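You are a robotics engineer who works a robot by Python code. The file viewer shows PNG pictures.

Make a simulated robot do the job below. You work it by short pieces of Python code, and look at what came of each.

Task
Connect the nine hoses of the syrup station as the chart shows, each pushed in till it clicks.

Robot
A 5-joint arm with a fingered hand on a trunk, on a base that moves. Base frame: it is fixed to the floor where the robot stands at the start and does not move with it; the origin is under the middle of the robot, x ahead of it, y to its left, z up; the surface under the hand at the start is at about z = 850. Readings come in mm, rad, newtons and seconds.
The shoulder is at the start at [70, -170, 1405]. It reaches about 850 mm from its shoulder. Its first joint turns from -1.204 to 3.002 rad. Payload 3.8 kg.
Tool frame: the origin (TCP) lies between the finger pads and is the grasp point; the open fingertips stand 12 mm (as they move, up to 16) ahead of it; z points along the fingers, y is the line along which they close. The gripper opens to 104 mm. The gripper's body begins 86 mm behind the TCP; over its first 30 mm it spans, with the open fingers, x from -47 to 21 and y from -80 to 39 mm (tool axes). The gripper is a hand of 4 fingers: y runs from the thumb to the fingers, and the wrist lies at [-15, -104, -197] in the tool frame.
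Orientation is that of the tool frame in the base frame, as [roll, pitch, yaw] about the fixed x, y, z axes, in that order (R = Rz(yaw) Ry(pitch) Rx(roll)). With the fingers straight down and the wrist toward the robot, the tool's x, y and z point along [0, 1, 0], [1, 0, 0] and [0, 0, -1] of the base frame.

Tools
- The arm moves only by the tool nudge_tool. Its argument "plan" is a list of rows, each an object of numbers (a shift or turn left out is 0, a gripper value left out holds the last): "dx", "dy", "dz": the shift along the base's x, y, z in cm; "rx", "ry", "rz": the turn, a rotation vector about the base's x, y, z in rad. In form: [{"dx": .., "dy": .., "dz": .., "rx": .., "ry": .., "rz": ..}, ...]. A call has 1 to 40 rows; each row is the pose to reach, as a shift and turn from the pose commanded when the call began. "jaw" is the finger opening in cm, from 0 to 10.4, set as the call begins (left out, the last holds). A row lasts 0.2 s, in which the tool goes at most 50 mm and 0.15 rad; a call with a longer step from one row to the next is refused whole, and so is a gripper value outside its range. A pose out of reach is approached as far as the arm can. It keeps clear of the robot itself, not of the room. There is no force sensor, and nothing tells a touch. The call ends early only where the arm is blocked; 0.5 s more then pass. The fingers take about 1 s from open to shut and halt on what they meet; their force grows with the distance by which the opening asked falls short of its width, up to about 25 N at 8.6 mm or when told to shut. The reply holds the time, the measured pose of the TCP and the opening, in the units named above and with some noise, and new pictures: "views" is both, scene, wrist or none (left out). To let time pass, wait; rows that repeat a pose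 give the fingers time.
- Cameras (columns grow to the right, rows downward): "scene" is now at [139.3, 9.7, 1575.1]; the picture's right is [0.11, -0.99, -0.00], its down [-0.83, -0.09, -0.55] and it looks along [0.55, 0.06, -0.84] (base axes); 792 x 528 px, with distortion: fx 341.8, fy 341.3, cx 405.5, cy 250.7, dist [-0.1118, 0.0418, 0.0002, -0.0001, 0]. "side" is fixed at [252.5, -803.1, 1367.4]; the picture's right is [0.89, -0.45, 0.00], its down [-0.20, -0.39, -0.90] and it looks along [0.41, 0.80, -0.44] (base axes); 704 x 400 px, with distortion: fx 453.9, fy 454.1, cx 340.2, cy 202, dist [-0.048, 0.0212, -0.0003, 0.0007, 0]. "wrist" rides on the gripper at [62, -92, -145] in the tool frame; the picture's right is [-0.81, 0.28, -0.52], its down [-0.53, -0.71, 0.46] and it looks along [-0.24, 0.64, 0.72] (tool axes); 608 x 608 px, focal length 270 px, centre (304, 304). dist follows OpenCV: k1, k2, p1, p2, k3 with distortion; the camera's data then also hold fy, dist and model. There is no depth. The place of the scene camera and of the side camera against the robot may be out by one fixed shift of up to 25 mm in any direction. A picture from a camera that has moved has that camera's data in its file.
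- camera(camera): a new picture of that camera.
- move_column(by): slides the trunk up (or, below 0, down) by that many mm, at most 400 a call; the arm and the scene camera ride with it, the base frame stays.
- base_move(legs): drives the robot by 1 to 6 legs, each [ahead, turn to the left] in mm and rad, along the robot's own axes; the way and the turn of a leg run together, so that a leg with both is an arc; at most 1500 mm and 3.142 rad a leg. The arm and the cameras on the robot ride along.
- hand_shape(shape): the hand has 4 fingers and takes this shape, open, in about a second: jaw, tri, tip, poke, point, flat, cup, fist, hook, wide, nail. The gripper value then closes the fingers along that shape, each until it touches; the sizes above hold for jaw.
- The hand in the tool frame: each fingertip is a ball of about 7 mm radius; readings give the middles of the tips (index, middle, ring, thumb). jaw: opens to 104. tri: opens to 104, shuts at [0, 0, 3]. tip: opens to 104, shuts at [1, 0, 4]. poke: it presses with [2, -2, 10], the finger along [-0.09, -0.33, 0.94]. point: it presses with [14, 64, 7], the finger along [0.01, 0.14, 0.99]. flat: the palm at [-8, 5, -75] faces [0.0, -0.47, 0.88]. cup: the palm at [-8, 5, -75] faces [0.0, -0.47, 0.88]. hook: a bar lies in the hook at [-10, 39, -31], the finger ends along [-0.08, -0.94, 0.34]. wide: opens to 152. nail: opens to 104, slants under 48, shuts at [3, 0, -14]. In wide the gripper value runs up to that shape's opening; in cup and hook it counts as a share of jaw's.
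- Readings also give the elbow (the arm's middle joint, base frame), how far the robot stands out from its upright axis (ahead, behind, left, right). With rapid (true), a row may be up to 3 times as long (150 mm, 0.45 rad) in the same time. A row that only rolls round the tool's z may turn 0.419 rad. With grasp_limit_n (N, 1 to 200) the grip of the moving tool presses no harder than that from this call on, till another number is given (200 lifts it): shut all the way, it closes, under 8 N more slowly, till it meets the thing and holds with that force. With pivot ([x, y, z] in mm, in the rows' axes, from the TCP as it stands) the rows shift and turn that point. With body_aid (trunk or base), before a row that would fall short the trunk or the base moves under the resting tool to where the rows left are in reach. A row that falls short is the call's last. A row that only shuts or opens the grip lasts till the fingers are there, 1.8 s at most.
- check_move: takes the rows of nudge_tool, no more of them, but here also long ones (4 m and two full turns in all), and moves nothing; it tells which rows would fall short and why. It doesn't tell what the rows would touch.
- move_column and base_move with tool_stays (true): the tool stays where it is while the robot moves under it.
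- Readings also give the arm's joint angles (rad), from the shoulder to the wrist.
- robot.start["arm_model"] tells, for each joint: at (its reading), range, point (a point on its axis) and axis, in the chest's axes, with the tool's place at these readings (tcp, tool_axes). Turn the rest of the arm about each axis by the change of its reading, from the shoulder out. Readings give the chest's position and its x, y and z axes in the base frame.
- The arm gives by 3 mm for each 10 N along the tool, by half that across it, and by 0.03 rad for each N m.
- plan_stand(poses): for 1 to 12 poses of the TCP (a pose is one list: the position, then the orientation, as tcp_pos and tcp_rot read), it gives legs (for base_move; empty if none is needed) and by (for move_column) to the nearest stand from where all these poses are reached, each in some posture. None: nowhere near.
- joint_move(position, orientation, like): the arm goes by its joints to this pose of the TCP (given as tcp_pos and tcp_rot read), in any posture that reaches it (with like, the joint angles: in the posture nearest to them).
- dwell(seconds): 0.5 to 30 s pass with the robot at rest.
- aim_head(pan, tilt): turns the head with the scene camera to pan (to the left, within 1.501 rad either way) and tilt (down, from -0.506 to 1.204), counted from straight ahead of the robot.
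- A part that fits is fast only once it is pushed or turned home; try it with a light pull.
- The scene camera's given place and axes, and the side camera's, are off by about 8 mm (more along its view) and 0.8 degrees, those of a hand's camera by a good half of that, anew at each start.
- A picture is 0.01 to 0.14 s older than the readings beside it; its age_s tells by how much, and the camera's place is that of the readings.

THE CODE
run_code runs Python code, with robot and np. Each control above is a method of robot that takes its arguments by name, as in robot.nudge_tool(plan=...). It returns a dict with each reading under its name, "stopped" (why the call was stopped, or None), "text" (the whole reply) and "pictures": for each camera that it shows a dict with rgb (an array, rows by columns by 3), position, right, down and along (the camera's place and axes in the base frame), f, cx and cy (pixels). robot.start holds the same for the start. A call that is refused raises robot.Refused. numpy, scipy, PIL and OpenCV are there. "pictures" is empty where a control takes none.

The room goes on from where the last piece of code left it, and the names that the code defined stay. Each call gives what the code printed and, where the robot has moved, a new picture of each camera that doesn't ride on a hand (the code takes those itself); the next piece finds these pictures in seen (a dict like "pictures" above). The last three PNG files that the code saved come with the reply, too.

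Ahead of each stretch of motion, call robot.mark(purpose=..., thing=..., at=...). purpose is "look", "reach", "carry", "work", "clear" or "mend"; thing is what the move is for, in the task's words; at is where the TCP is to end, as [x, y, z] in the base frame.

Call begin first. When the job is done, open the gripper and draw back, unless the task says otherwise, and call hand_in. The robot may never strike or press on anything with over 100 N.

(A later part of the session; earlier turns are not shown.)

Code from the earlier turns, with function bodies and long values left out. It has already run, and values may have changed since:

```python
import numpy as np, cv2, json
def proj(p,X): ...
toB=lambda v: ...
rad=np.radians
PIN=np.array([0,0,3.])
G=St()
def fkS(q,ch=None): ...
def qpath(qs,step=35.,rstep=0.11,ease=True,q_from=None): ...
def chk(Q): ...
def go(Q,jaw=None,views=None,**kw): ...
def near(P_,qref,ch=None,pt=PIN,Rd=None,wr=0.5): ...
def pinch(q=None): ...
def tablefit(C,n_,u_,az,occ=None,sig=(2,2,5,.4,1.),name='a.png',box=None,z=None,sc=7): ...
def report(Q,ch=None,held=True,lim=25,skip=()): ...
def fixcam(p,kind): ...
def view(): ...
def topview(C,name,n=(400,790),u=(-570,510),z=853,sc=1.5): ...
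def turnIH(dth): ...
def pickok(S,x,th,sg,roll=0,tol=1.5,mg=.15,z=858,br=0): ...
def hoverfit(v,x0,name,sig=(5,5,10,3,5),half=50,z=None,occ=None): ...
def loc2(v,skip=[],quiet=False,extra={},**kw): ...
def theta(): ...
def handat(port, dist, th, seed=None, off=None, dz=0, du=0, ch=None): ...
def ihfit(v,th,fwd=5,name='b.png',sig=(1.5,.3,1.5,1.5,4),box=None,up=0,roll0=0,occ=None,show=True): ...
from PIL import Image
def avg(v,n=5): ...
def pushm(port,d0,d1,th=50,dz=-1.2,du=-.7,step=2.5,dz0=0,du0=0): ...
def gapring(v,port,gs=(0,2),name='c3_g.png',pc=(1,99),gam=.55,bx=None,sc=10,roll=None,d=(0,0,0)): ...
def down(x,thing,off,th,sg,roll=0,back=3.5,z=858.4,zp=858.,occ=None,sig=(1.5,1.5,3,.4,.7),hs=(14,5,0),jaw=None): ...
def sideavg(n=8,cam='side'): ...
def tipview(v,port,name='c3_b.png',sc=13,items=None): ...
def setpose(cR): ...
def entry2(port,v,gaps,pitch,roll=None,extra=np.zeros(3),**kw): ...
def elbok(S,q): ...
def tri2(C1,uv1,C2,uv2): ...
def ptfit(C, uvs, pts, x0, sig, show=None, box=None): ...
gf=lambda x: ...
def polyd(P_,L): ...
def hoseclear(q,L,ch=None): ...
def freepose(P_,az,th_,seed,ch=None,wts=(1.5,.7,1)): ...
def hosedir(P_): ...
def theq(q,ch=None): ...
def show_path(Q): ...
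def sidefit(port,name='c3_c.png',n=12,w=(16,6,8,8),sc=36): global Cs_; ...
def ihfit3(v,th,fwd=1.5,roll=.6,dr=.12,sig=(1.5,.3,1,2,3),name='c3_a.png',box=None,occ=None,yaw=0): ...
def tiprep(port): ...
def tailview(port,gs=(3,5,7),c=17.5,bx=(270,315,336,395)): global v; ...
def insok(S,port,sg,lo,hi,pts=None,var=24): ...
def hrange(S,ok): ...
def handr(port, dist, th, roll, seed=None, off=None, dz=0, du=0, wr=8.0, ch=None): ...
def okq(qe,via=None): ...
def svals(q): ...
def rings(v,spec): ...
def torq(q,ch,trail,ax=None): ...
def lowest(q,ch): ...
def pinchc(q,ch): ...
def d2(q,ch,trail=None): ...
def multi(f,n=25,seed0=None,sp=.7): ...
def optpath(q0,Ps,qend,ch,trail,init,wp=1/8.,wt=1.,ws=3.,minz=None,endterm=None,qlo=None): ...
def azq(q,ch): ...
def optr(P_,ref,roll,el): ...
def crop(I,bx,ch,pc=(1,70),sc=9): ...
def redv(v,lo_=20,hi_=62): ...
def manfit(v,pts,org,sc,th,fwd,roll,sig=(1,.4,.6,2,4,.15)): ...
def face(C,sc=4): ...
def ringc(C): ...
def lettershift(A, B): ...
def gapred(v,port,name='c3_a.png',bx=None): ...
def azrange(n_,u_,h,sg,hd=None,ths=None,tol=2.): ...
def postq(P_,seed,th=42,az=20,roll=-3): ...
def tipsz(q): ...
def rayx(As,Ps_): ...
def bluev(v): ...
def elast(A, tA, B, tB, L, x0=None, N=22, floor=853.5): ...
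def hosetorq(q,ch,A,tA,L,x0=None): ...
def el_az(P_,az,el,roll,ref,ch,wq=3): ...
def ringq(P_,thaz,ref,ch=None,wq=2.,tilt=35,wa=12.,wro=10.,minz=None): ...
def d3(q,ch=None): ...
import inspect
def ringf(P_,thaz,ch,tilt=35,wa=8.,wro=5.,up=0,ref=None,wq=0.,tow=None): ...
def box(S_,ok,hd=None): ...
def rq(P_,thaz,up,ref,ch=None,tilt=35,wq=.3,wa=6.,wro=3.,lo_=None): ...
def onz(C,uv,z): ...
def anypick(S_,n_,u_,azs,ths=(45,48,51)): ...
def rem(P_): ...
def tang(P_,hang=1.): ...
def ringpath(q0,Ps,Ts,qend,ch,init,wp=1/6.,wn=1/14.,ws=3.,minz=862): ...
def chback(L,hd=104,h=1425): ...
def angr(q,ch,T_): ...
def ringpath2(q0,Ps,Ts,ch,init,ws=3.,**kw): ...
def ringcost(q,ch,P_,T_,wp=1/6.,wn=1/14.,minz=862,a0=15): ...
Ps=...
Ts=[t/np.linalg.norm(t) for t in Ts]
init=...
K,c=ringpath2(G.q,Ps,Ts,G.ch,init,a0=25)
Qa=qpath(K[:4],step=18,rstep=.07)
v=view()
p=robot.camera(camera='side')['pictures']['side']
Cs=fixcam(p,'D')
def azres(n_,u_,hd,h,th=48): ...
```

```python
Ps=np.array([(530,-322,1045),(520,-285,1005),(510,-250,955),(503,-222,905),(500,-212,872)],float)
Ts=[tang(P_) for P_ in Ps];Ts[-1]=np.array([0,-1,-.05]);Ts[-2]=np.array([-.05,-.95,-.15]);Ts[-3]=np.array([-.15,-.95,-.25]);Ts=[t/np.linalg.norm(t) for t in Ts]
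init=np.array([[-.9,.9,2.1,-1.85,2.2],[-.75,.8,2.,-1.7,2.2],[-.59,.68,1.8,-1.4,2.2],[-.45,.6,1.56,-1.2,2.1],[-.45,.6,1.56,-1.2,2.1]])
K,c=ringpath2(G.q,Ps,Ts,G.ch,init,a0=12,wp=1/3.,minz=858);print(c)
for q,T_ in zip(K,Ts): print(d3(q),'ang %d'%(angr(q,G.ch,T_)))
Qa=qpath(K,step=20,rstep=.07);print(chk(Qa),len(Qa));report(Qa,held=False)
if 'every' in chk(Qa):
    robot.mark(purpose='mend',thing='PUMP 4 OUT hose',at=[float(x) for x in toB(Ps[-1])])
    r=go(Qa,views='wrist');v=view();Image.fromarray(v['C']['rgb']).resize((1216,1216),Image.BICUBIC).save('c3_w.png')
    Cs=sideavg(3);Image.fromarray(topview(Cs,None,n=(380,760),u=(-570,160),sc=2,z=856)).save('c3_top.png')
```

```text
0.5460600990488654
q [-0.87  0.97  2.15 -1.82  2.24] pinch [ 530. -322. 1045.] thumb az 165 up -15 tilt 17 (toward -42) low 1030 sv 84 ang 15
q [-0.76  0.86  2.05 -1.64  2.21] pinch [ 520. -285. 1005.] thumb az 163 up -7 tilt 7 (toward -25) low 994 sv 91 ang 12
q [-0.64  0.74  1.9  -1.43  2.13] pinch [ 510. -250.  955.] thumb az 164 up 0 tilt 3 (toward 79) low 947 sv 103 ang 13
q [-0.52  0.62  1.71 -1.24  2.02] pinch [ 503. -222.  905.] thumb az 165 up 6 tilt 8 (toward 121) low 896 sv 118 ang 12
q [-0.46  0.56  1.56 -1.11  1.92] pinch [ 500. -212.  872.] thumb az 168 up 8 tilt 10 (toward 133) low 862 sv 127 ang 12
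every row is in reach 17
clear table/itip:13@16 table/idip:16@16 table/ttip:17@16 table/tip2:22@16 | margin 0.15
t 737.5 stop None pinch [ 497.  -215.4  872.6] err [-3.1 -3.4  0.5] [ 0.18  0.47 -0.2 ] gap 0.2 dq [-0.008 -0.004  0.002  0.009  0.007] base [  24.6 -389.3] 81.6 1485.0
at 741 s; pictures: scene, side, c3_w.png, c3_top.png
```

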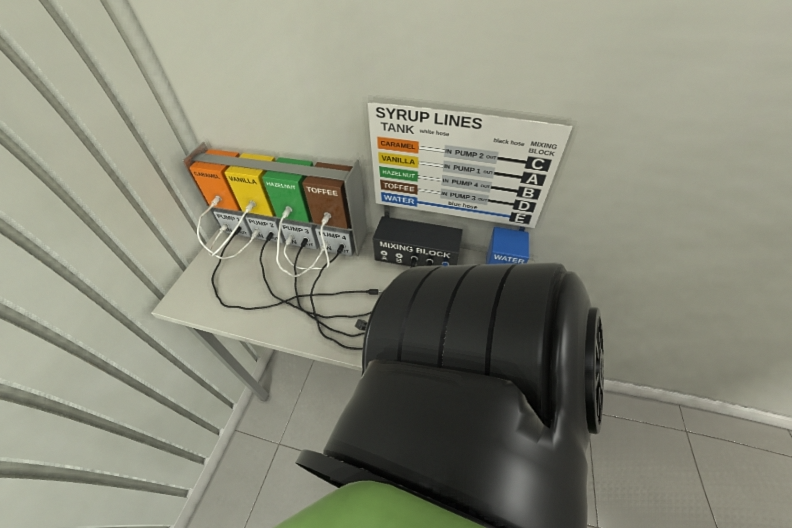

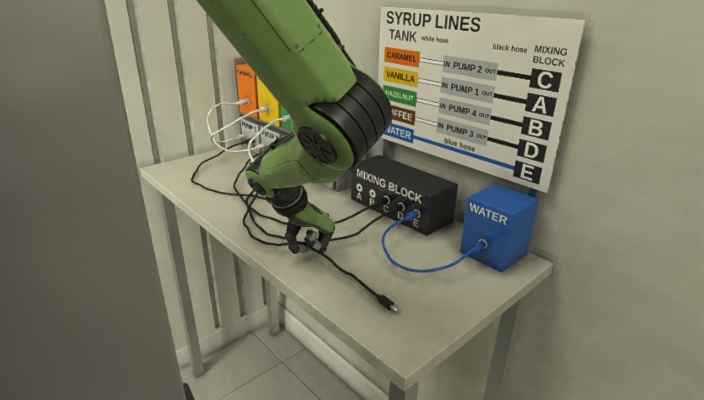

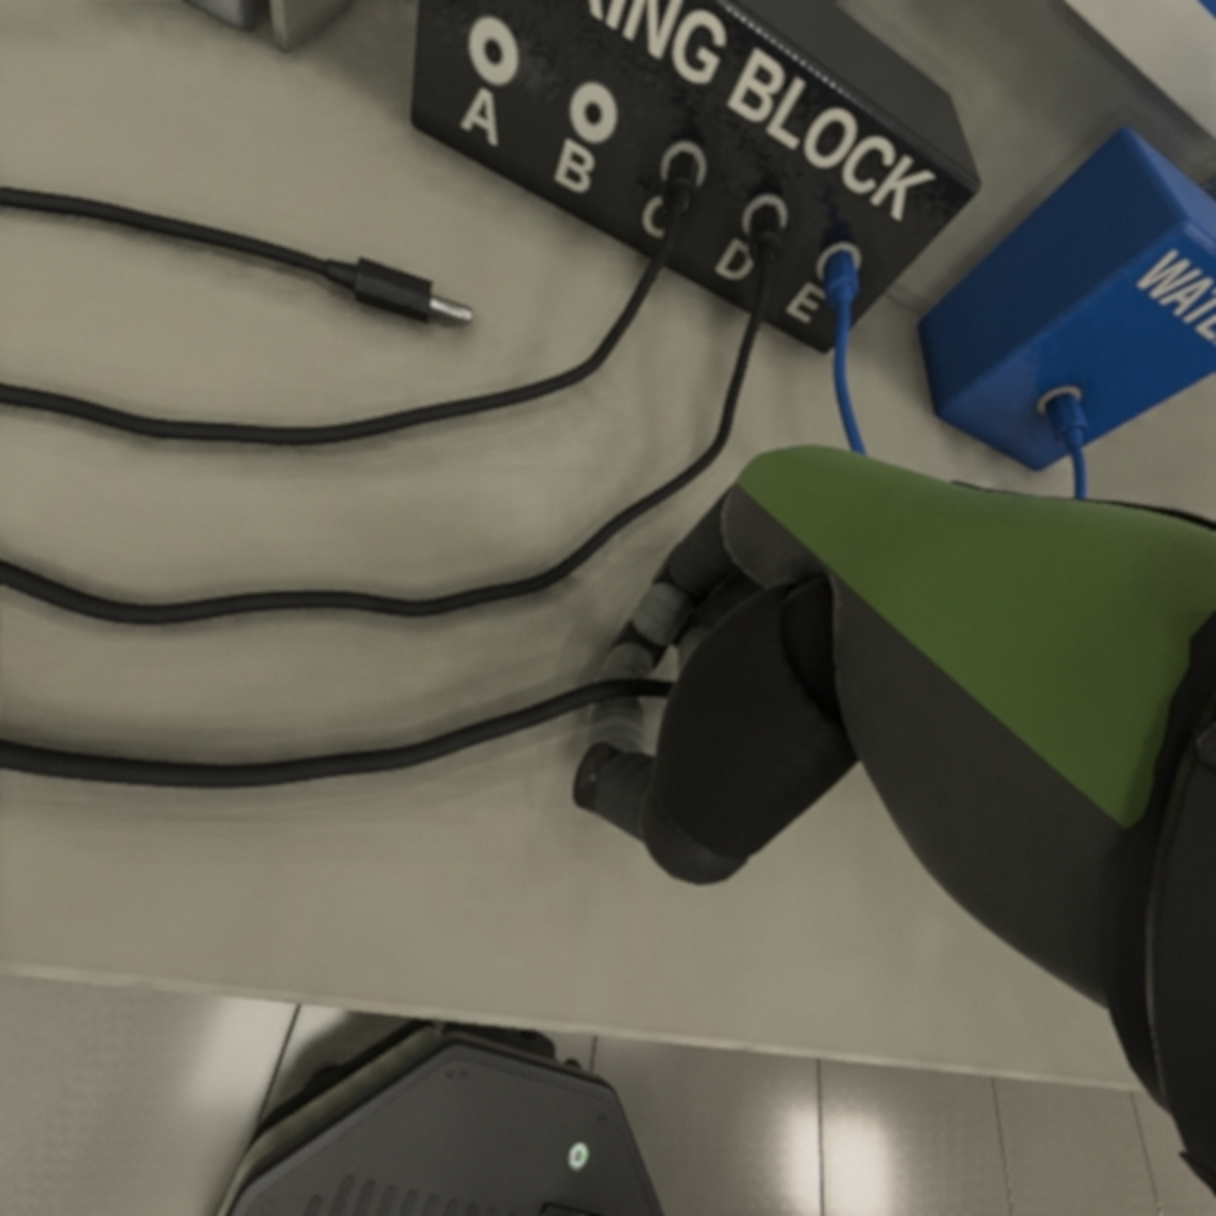

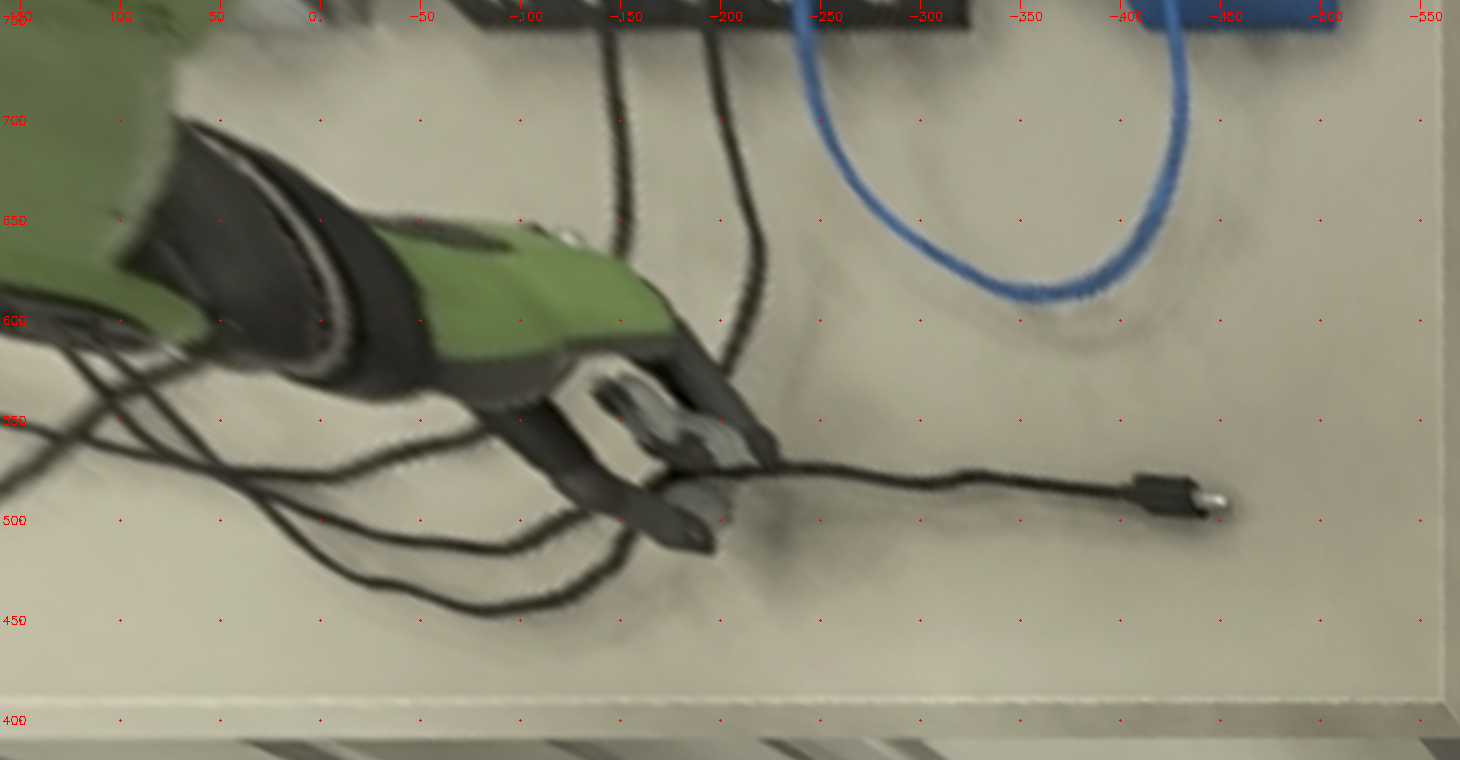

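```python
P0=pinch(G.q);q0=near(P0+[0,0,-8],G.q)
q1=near(P0+[0,-3,12],q0);q2=near(P0+[0,-20,35],q1)
robot.mark(purpose='clear',thing='PUMP 4 OUT hose',at=[float(x) for x in toB(pinch(q2))])
r=go([q0,q0,q0,q1,q2],jaw=2.8,grasp_limit_n=200,views='wrist');v=view();Image.fromarray(v['C']['rgb']).resize((1216,1216),Image.BICUBIC).save('c3_w.png')
Cs=sideavg(4);Image.fromarray(topview(Cs,None,n=(380,760),u=(-570,160),sc=2,z=857)).save('c3_top.png')
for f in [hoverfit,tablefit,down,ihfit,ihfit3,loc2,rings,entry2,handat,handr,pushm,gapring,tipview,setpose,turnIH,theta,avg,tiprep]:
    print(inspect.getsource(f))
```

```text
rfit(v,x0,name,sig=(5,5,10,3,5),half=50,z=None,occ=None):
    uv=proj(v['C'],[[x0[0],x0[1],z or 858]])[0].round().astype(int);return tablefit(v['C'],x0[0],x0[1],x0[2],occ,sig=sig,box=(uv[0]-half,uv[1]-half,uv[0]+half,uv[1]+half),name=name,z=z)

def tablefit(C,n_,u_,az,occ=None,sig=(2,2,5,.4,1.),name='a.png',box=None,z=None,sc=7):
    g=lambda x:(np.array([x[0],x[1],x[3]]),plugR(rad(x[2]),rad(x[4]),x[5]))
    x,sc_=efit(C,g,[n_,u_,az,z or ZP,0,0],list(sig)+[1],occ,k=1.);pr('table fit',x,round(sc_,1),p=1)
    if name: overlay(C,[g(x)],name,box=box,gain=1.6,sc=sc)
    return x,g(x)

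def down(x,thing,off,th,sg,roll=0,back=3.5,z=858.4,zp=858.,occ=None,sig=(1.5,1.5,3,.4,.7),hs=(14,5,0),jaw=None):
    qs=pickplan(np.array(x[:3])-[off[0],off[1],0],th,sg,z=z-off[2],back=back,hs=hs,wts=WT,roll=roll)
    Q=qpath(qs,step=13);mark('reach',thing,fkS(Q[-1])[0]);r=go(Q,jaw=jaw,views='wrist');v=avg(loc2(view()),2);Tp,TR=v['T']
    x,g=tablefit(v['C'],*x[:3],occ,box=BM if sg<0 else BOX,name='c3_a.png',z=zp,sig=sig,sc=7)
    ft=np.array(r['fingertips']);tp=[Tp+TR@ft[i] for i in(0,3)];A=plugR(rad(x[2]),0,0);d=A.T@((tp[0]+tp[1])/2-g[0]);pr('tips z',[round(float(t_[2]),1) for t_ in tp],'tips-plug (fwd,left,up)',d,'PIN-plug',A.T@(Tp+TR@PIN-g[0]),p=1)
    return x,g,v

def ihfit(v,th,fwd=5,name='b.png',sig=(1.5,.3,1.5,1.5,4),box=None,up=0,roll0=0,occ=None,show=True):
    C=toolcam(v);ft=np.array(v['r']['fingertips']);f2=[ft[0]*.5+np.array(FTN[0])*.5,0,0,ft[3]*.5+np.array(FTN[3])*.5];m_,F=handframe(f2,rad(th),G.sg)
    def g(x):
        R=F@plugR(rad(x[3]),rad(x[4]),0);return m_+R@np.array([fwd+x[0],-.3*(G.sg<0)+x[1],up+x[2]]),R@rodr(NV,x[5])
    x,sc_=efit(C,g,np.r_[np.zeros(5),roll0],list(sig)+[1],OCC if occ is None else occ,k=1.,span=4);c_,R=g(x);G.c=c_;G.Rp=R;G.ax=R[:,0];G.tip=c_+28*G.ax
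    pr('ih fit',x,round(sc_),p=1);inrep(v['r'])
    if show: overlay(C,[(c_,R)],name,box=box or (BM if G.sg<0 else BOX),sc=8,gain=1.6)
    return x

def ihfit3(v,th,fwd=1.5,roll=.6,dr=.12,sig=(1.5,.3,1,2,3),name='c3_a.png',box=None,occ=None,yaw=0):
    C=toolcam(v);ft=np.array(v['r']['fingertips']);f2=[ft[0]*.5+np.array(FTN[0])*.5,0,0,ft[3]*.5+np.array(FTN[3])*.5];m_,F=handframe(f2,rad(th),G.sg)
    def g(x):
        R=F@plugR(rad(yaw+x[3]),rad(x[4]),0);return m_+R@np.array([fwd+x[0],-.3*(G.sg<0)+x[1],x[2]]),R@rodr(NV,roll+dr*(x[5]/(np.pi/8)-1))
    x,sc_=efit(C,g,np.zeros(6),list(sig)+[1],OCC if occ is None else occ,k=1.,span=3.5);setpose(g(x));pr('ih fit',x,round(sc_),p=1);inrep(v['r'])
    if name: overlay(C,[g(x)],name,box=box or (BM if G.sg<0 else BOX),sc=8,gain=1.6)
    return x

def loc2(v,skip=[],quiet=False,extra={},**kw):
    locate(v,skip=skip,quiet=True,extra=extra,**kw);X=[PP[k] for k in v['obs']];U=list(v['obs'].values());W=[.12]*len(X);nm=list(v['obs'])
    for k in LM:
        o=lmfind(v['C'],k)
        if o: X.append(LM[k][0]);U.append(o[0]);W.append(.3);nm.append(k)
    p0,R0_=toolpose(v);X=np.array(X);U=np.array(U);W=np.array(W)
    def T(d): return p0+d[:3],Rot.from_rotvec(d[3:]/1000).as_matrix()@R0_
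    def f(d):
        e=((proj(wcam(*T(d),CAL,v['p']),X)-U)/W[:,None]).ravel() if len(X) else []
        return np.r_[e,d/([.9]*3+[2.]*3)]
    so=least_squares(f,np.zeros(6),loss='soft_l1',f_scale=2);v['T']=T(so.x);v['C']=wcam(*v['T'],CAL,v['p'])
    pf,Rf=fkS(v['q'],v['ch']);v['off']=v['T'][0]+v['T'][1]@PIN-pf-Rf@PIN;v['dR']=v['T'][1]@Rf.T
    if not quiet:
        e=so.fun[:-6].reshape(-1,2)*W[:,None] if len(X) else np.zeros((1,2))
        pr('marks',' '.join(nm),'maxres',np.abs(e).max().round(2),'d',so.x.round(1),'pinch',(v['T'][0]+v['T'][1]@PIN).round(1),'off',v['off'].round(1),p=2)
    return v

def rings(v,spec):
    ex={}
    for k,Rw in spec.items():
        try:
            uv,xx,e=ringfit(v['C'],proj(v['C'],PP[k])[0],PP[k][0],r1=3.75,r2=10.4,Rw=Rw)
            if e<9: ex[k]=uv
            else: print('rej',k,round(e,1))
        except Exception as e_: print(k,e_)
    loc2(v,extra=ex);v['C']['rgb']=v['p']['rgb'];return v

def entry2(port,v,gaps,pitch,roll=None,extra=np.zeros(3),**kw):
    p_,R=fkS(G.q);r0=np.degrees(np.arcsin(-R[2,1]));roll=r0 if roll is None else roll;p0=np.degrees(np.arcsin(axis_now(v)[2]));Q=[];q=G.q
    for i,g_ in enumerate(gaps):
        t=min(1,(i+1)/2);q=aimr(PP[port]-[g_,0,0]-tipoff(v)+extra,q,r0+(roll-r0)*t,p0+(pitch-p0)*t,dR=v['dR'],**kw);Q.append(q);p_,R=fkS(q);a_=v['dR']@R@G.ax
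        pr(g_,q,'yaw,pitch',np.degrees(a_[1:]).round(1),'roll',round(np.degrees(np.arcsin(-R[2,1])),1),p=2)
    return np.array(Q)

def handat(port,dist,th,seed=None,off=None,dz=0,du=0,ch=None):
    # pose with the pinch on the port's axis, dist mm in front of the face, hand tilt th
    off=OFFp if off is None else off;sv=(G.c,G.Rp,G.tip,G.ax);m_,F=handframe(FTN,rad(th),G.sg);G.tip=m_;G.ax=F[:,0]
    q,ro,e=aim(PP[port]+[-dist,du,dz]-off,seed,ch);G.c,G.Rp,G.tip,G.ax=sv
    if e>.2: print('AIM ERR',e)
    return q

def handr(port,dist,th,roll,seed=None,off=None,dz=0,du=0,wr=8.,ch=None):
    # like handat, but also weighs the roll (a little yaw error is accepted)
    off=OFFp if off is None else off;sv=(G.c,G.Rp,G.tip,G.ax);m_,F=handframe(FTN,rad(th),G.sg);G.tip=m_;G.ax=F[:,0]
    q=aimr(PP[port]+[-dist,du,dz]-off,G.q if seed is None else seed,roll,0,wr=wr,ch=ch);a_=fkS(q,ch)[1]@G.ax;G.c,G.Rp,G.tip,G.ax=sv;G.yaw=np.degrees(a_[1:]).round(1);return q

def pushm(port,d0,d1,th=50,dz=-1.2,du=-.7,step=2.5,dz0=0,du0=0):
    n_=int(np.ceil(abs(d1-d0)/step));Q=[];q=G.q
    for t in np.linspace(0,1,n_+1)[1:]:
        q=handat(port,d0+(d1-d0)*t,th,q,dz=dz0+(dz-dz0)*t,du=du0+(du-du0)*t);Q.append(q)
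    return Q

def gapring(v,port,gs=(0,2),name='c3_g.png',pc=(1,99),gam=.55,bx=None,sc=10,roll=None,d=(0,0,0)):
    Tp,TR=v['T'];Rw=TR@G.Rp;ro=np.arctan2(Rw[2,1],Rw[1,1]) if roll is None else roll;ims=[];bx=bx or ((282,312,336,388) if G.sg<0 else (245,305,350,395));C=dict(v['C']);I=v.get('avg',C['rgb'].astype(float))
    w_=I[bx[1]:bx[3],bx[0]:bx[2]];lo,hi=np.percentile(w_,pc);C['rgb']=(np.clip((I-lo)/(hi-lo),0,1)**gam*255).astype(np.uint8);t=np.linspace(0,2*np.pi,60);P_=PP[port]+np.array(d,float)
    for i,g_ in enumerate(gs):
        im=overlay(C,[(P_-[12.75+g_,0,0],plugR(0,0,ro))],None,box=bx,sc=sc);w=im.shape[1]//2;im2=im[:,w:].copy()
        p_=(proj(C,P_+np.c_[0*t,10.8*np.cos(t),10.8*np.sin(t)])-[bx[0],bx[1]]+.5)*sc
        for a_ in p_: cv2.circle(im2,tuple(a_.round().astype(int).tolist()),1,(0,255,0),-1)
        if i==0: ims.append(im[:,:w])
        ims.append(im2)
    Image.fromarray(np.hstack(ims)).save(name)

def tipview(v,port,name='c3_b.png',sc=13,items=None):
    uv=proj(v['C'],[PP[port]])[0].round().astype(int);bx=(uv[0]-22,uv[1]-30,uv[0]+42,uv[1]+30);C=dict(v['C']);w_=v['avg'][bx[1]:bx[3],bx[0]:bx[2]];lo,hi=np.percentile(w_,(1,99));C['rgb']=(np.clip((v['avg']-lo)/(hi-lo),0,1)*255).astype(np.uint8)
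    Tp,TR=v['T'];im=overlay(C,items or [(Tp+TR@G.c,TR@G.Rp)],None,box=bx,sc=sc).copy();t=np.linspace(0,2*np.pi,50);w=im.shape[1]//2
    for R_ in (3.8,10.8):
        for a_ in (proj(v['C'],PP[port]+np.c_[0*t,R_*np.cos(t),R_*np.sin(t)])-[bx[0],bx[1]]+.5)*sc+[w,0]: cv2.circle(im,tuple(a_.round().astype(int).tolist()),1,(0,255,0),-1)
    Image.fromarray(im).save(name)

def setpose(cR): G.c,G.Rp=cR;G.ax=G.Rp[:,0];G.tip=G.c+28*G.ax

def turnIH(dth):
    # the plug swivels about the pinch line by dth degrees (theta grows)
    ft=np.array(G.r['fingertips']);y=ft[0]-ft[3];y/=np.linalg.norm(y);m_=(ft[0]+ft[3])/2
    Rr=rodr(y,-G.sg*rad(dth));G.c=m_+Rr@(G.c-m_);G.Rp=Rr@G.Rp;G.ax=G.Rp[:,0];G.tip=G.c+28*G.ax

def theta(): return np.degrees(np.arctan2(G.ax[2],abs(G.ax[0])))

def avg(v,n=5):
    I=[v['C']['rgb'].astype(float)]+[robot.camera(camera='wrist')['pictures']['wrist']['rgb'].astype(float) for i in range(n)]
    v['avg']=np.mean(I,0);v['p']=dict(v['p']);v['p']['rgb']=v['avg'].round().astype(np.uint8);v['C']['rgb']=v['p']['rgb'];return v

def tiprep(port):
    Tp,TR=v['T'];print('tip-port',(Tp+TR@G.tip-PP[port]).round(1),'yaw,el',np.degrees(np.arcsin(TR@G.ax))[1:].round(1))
at 743 s; pictures: scene, side, c3_w.png, c3_top.png
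```

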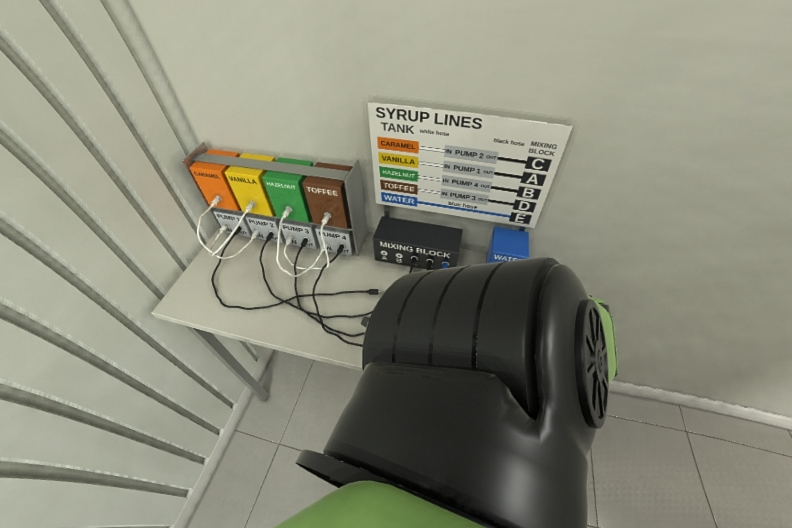

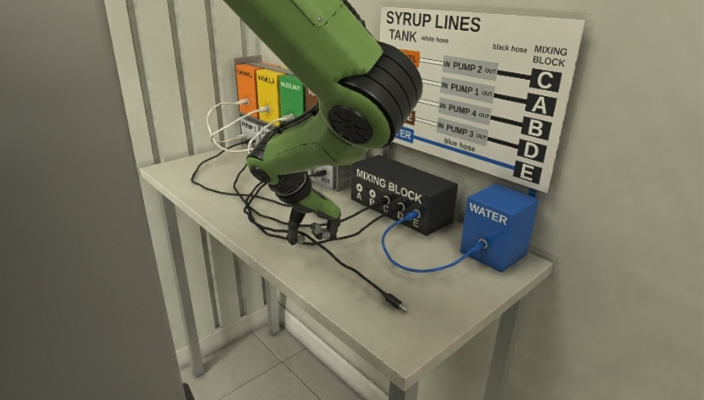

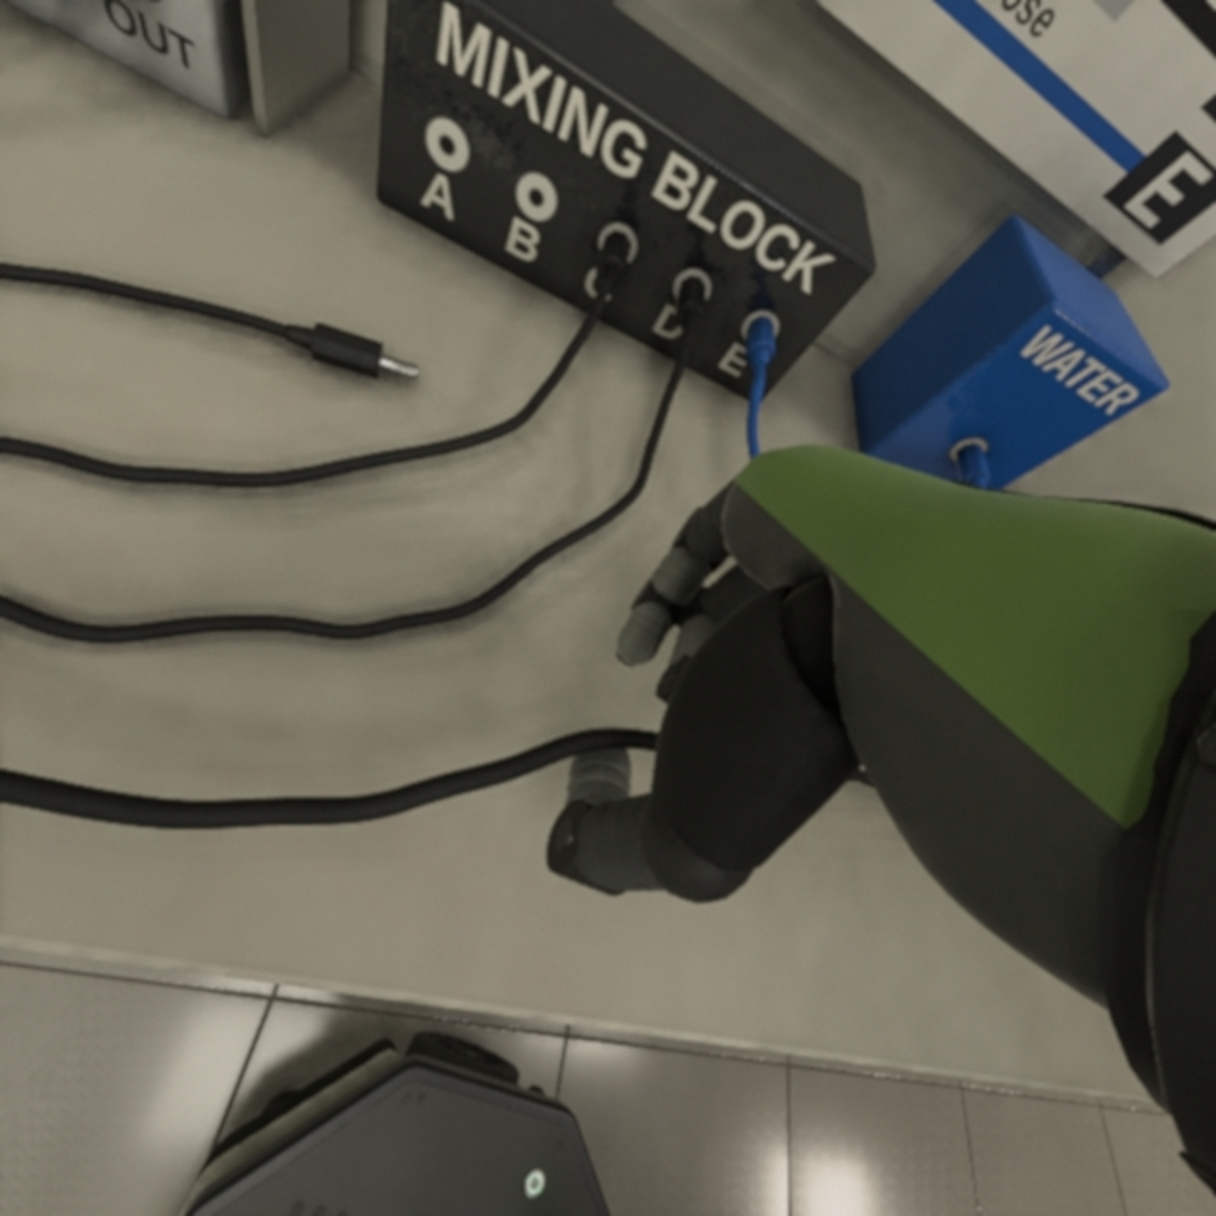

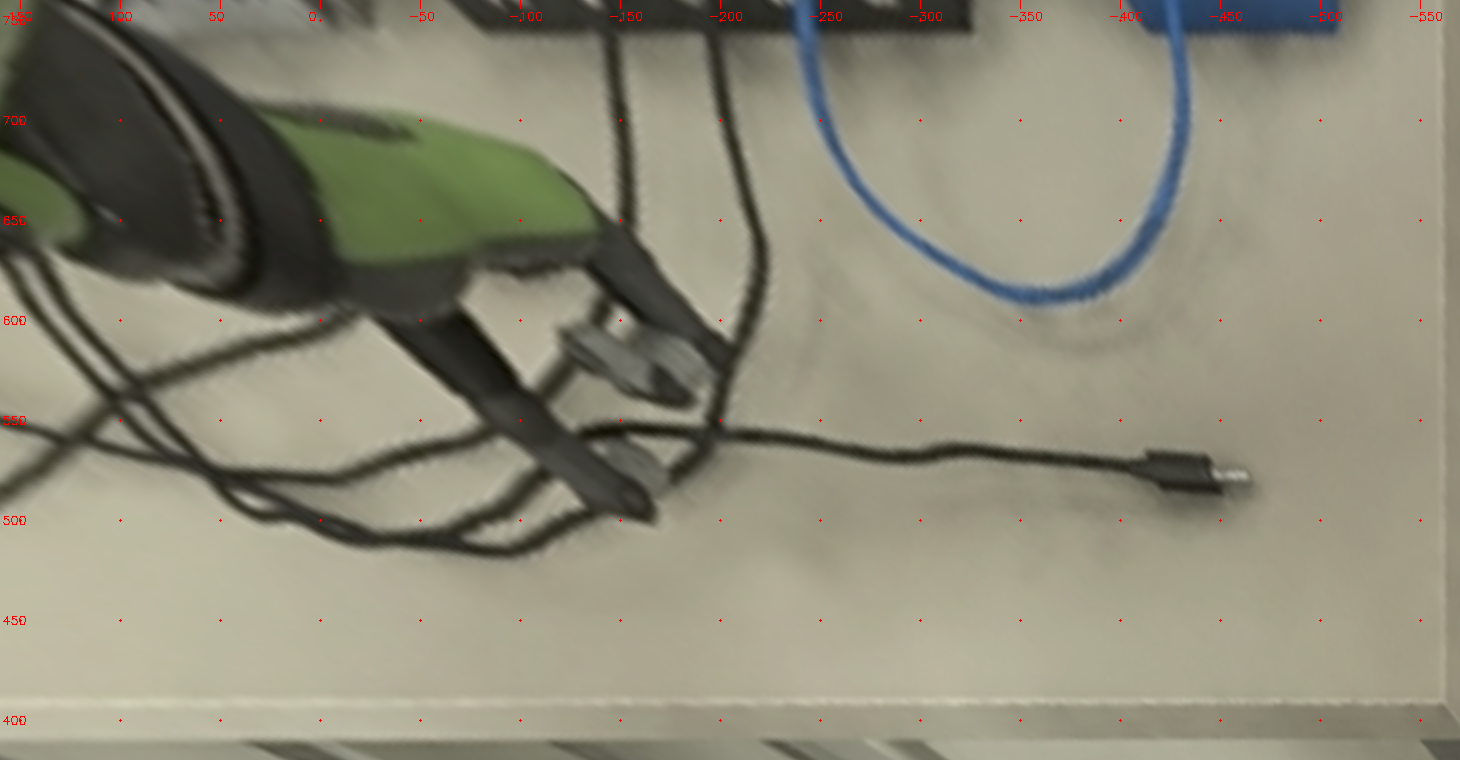

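```python
P0=pinch(G.q);q0=near(P0+[6,0,-6],G.q);q1=near(P0+[8,0,-10],G.q)
robot.mark(purpose='clear',thing='PUMP 4 OUT hose',at=[float(x) for x in toB(pinch(q1))])
r=go([q0,q1,q1],jaw=7.,views='wrist');print(r['fingertips']);v=view();Image.fromarray(v['C']['rgb']).resize((1216,1216),Image.BICUBIC).save('c3_w.png')
Cs=sideavg(4);Image.fromarray(topview(Cs,None,n=(380,760),u=(-570,160),sc=2,z=857)).save('c3_top.png')
```

```text
t 743.9 stop None pinch [ 505.4 -234.   897.2] err [-2.7 -1.9  0.1] [ 0.39  0.6  -0.26] gap 69.8 dq [-0.007 -0.005  0.001  0.01   0.005] base [  24.6 -389.3] 81.6 1485.0
[[0.3, 41.7, 3.4], [-9.2, -3.7, -47.7], [-25.4, -7.2, -54.4], [0.3, -43.5, 2.1]]
at 744 s; pictures: scene, side, c3_w.png, c3_top.png
```

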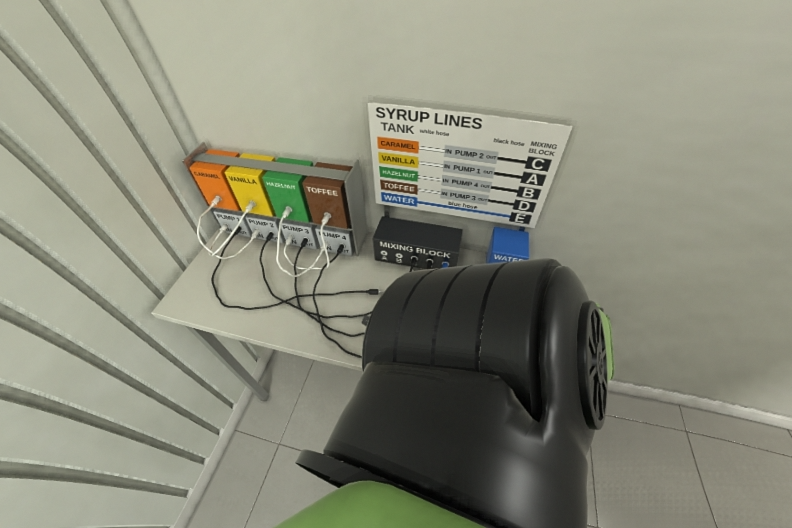

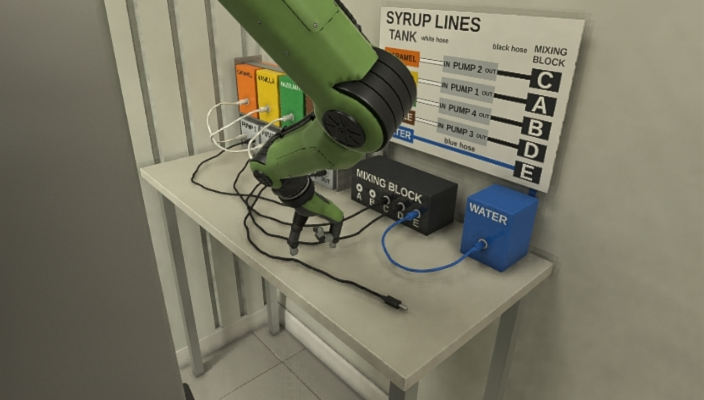

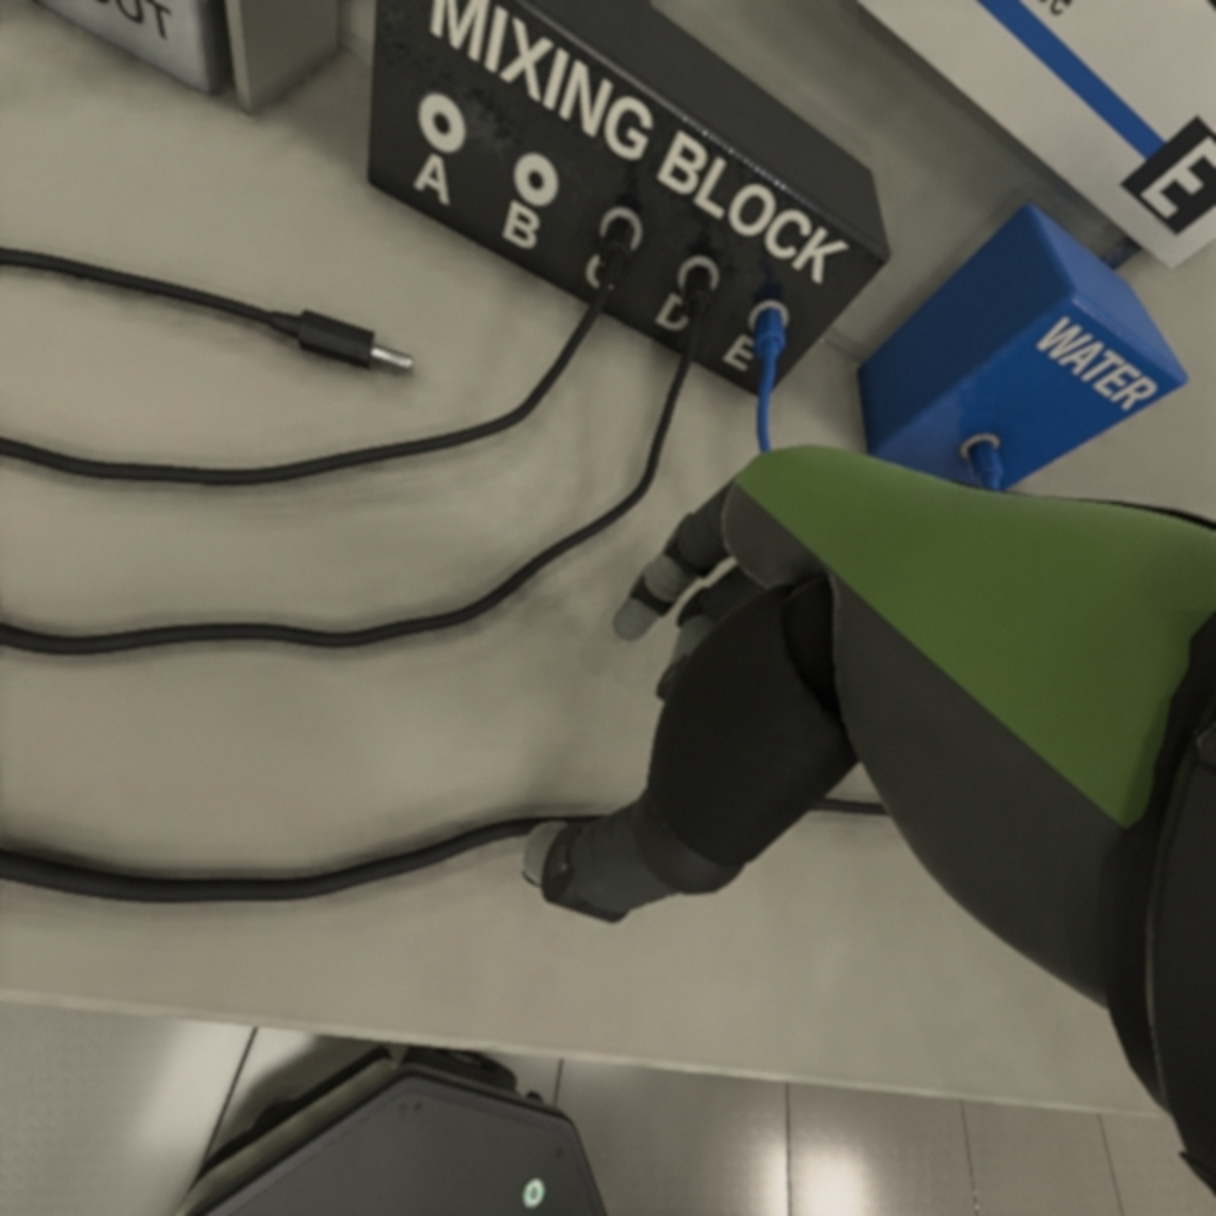

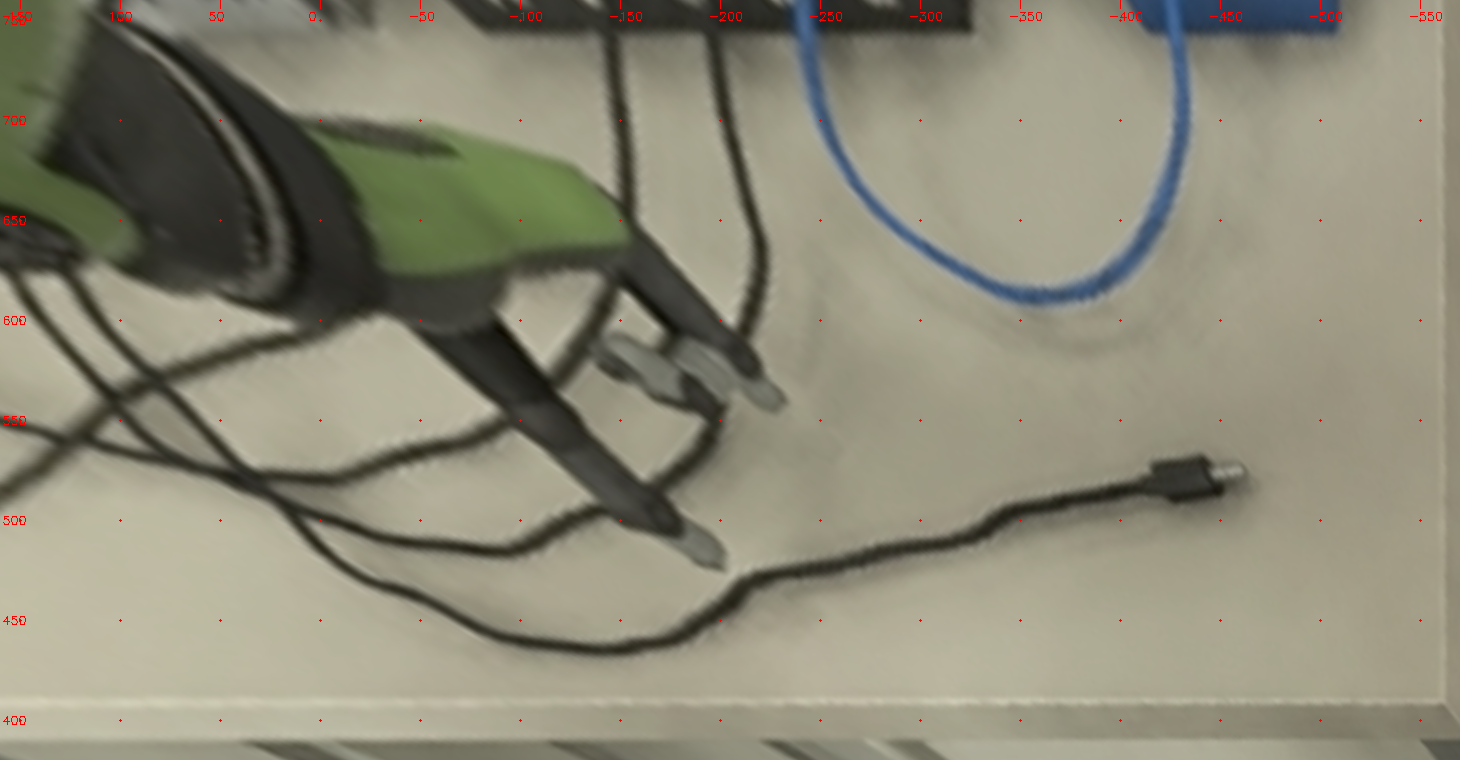

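```python
uv=proj(Cs,[[520,-433,858]])[0].round().astype(int)
x4,g4=tablefit(Cs,520,-433,-81,None,sig=(4,4,8,.4,.7),name='c3_a.png',box=(uv[0]-25,uv[1]-20,uv[0]+25,uv[1]+20),z=858,sc=12)
x2,g2=hoverfit(v,(634,-100,-80),'c3_b.png',sig=(5,5,10,.4,.7),half=40,z=858)
S4=np.array([[24.6+L*np.cos(rad(hd)),-389.3+L*np.sin(rad(hd)),rad(hd),h] for L in (-60,-30,0,30,60) for hd in range(96,121,2) for h in range(1385,1486,10)])
okB,RB=insok(S4,'B',-1,21,42);okA,RA=insok(S4,'A',-1,21,42)
def pres(S_,x,th=48): 
    ok,q,res=pickok(S_,np.array(x[:3]),th,-1,roll=-3,tol=99,mg=.0);return np.where(ok,res,np.nan),q
r4,q4=pres(S4,x4);r2,q2=pres(S4,x2)
for i in np.nonzero(okB&(np.abs(r4)<4))[0]:
    s=S4[i];print(s[:2].round(),round(np.degrees(s[2])),s[3],'B',RB[i].round(),'A',RA[i].round(),'K4',r4[i].round(1),q4[i,[0,3]].round(2),'K2',r2[i].round(1),q2[i,2].round(2))
```

```text
table fit [ 519.8 -435.2  -76.2  858.1   -0.6    0.1] 219.0
table fit [ 632.8 -105.1  -76.8  858.1    0.2    0.2] 498.2
[  53. -442.] 118 1445.0 B [34. 35. 25. 24.] A [30. 31. 20. nan] K4 3.5 [-0.99 -1.43] K2 nan 0.19
[  55. -441.] 120 1455.0 B [35. 36. 25. 24.] A [30. 31. 20. nan] K4 3.6 [-0.98 -1.39] K2 nan 0.19
at 744 s; pictures: c3_a.png, c3_b.png
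```

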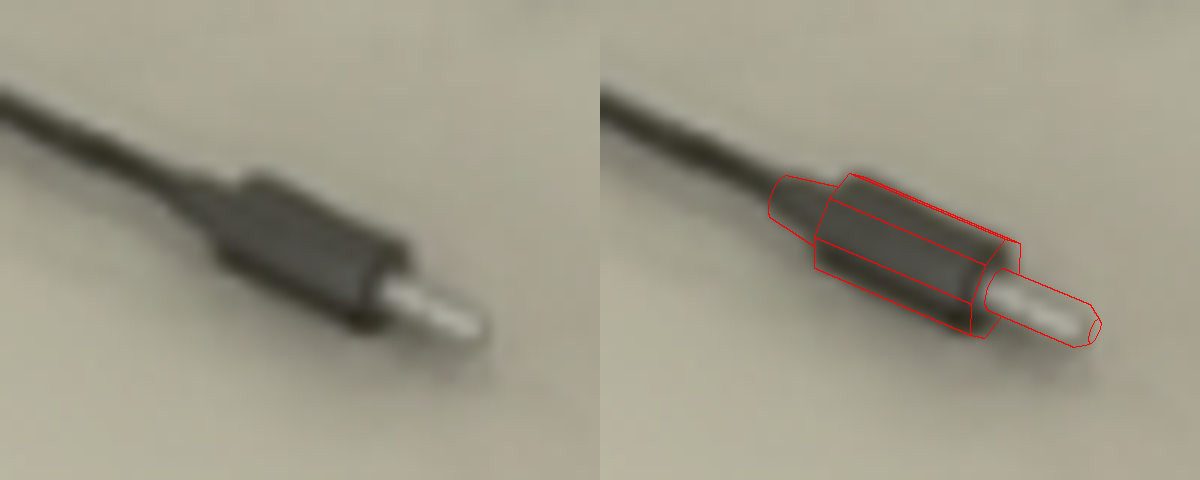

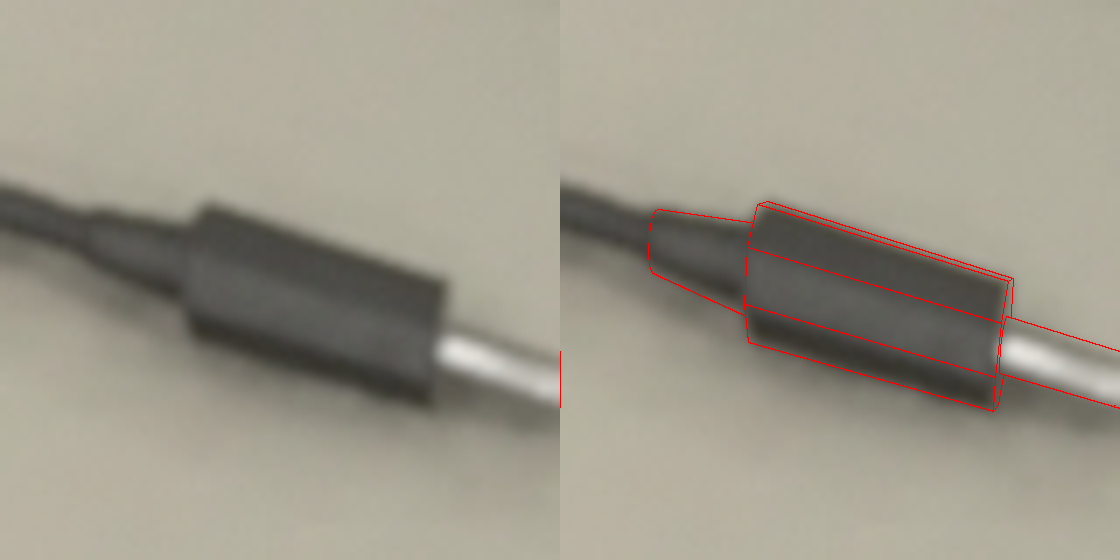

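```python
x4=np.array([519.8,-435.2,-78.]);x2=np.array([632.8,-105.1,-77.])
S4=np.array([[n_,u_,rad(hd),h] for n_ in range(-140,141,10) for u_ in range(-560,-249,10) for hd in range(92,127,4) for h in range(1345,1486,20)])
def pres2(S_,x,ths=(45,48,51)):
    best=np.full(len(S_),np.nan);qq=np.zeros((len(S_),5))
    for t_ in ths:
        ok,q,res=pickok(S_,np.array(x[:3]),t_,-1,roll=-3,tol=99,mg=.16);ok&=(q[:,2]>.55)&elbok(S_,q);m=ok&~(np.abs(best)<np.abs(res));best[m]=res[m];qq[m]=q[m]
    return best,qq
r4,q4=pres2(S4,x4);r2,q2=pres2(S4,x2);okB,RB=insok(S4,'B',-1,20,42);okA,RA=insok(S4,'A',-1,20,42)
o4=np.abs(r4)<2.5;o2=np.abs(r2)<2.5
print('same stand K4+B',(o4&okB).sum(),'K2+A',(o2&okA).sum(),'all',(o4&okB&o2&okA).sum())
print(box(S4,o4&okB));print('K2+A');print(box(S4,o2&okA))
nh=8;sh=lambda a:a.reshape(-1,nh)
m=sh(o4).any(1)&sh(okB).any(1);Sb=S4[::nh]
print('same base, other trunk');print(box(Sb,m))
m2=m&sh(o2).any(1)&sh(okA).any(1);print('all, trunk only');print(box(Sb,m2))
hs_=np.arange(1345,1486,20)
for i in np.nonzero(m2)[0]: print(Sb[i,:2],round(np.degrees(Sb[i,2])),'K4',hs_[sh(o4)[i]],'B',hs_[sh(okB)[i]],'K2',hs_[sh(o2)[i]],'A',hs_[sh(okA)[i]])
```

```text
same stand K4+B 142 K2+A 689 all 0
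  hd 108: N=2 n 30..40 u -460..-450 h 1405..1405
  hd 112: N=11 n 20..70 u -480..-440 h 1425..1425
  hd 116: N=26 n 20..90 u -510..-410 h 1425..1445
  hd 120: N=45 n 30..130 u -530..-440 h 1445..1465
  hd 124: N=58 n 60..140 u -540..-420 h 1465..1485
K2+A
  hd 92: N=5 n -40..-20 u -280..-250 h 1385..1405
  hd 96: N=28 n -50..10 u -320..-250 h 1385..1425
  hd 100: N=68 n -40..40 u -360..-250 h 1385..1445
  hd 104: N=117 n -30..60 u -400..-250 h 1385..1465
  hd 108: N=155 n -20..100 u -420..-260 h 1405..1485
  hd 112: N=162 n 10..140 u -450..-290 h 1405..1485
  hd 116: N=114 n 50..140 u -460..-330 h 1425..1485
  hd 120: N=40 n 90..140 u -480..-350 h 1445..1485
same base, other trunk
  hd 108: N=10 n -30..50 u -460..-400 h 1345..1345
  hd 112: N=35 n -30..100 u -490..-390 h 1345..1345
  hd 116: N=65 n -20..130 u -510..-410 h 1345..1345
  hd 120: N=85 n 10..140 u -530..-410 h 1345..1345
  hd 124: N=82 n 30..140 u -540..-420 h 1345..1345
all, trunk only
  hd 116: N=3 n 60..80 u -460..-450 h 1345..1345
  hd 120: N=4 n 100..130 u -480..-470 h 1345..1345
[  60. -450.] 116 K4 [1425] B [1445 1465] K2 [1405] A [1425]
[  70. -450.] 116 K4 [1425] B [1445 1465 1485] K2 [1425] A [1425]
[  80. -460.] 116 K4 [1425] B [1445 1465 1485] K2 [1405 1425] A [1425]
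[ 100. -470.] 120 K4 [1425] B [1465 1485] K2 [1425] A [1445]
[ 110. -470.] 120 K4 [1425] B [1465 1485] K2 [1425] A [1445]
[ 120. -480.] 120 K4 [1425] B [1465 1485] K2 [1425] A [1445]
[ 130. -480.] 120 K4 [1405] B [1465 1485] K2 [1425 1445] A [1445]
at 744 s; pictures: none, as the robot has not moved
```

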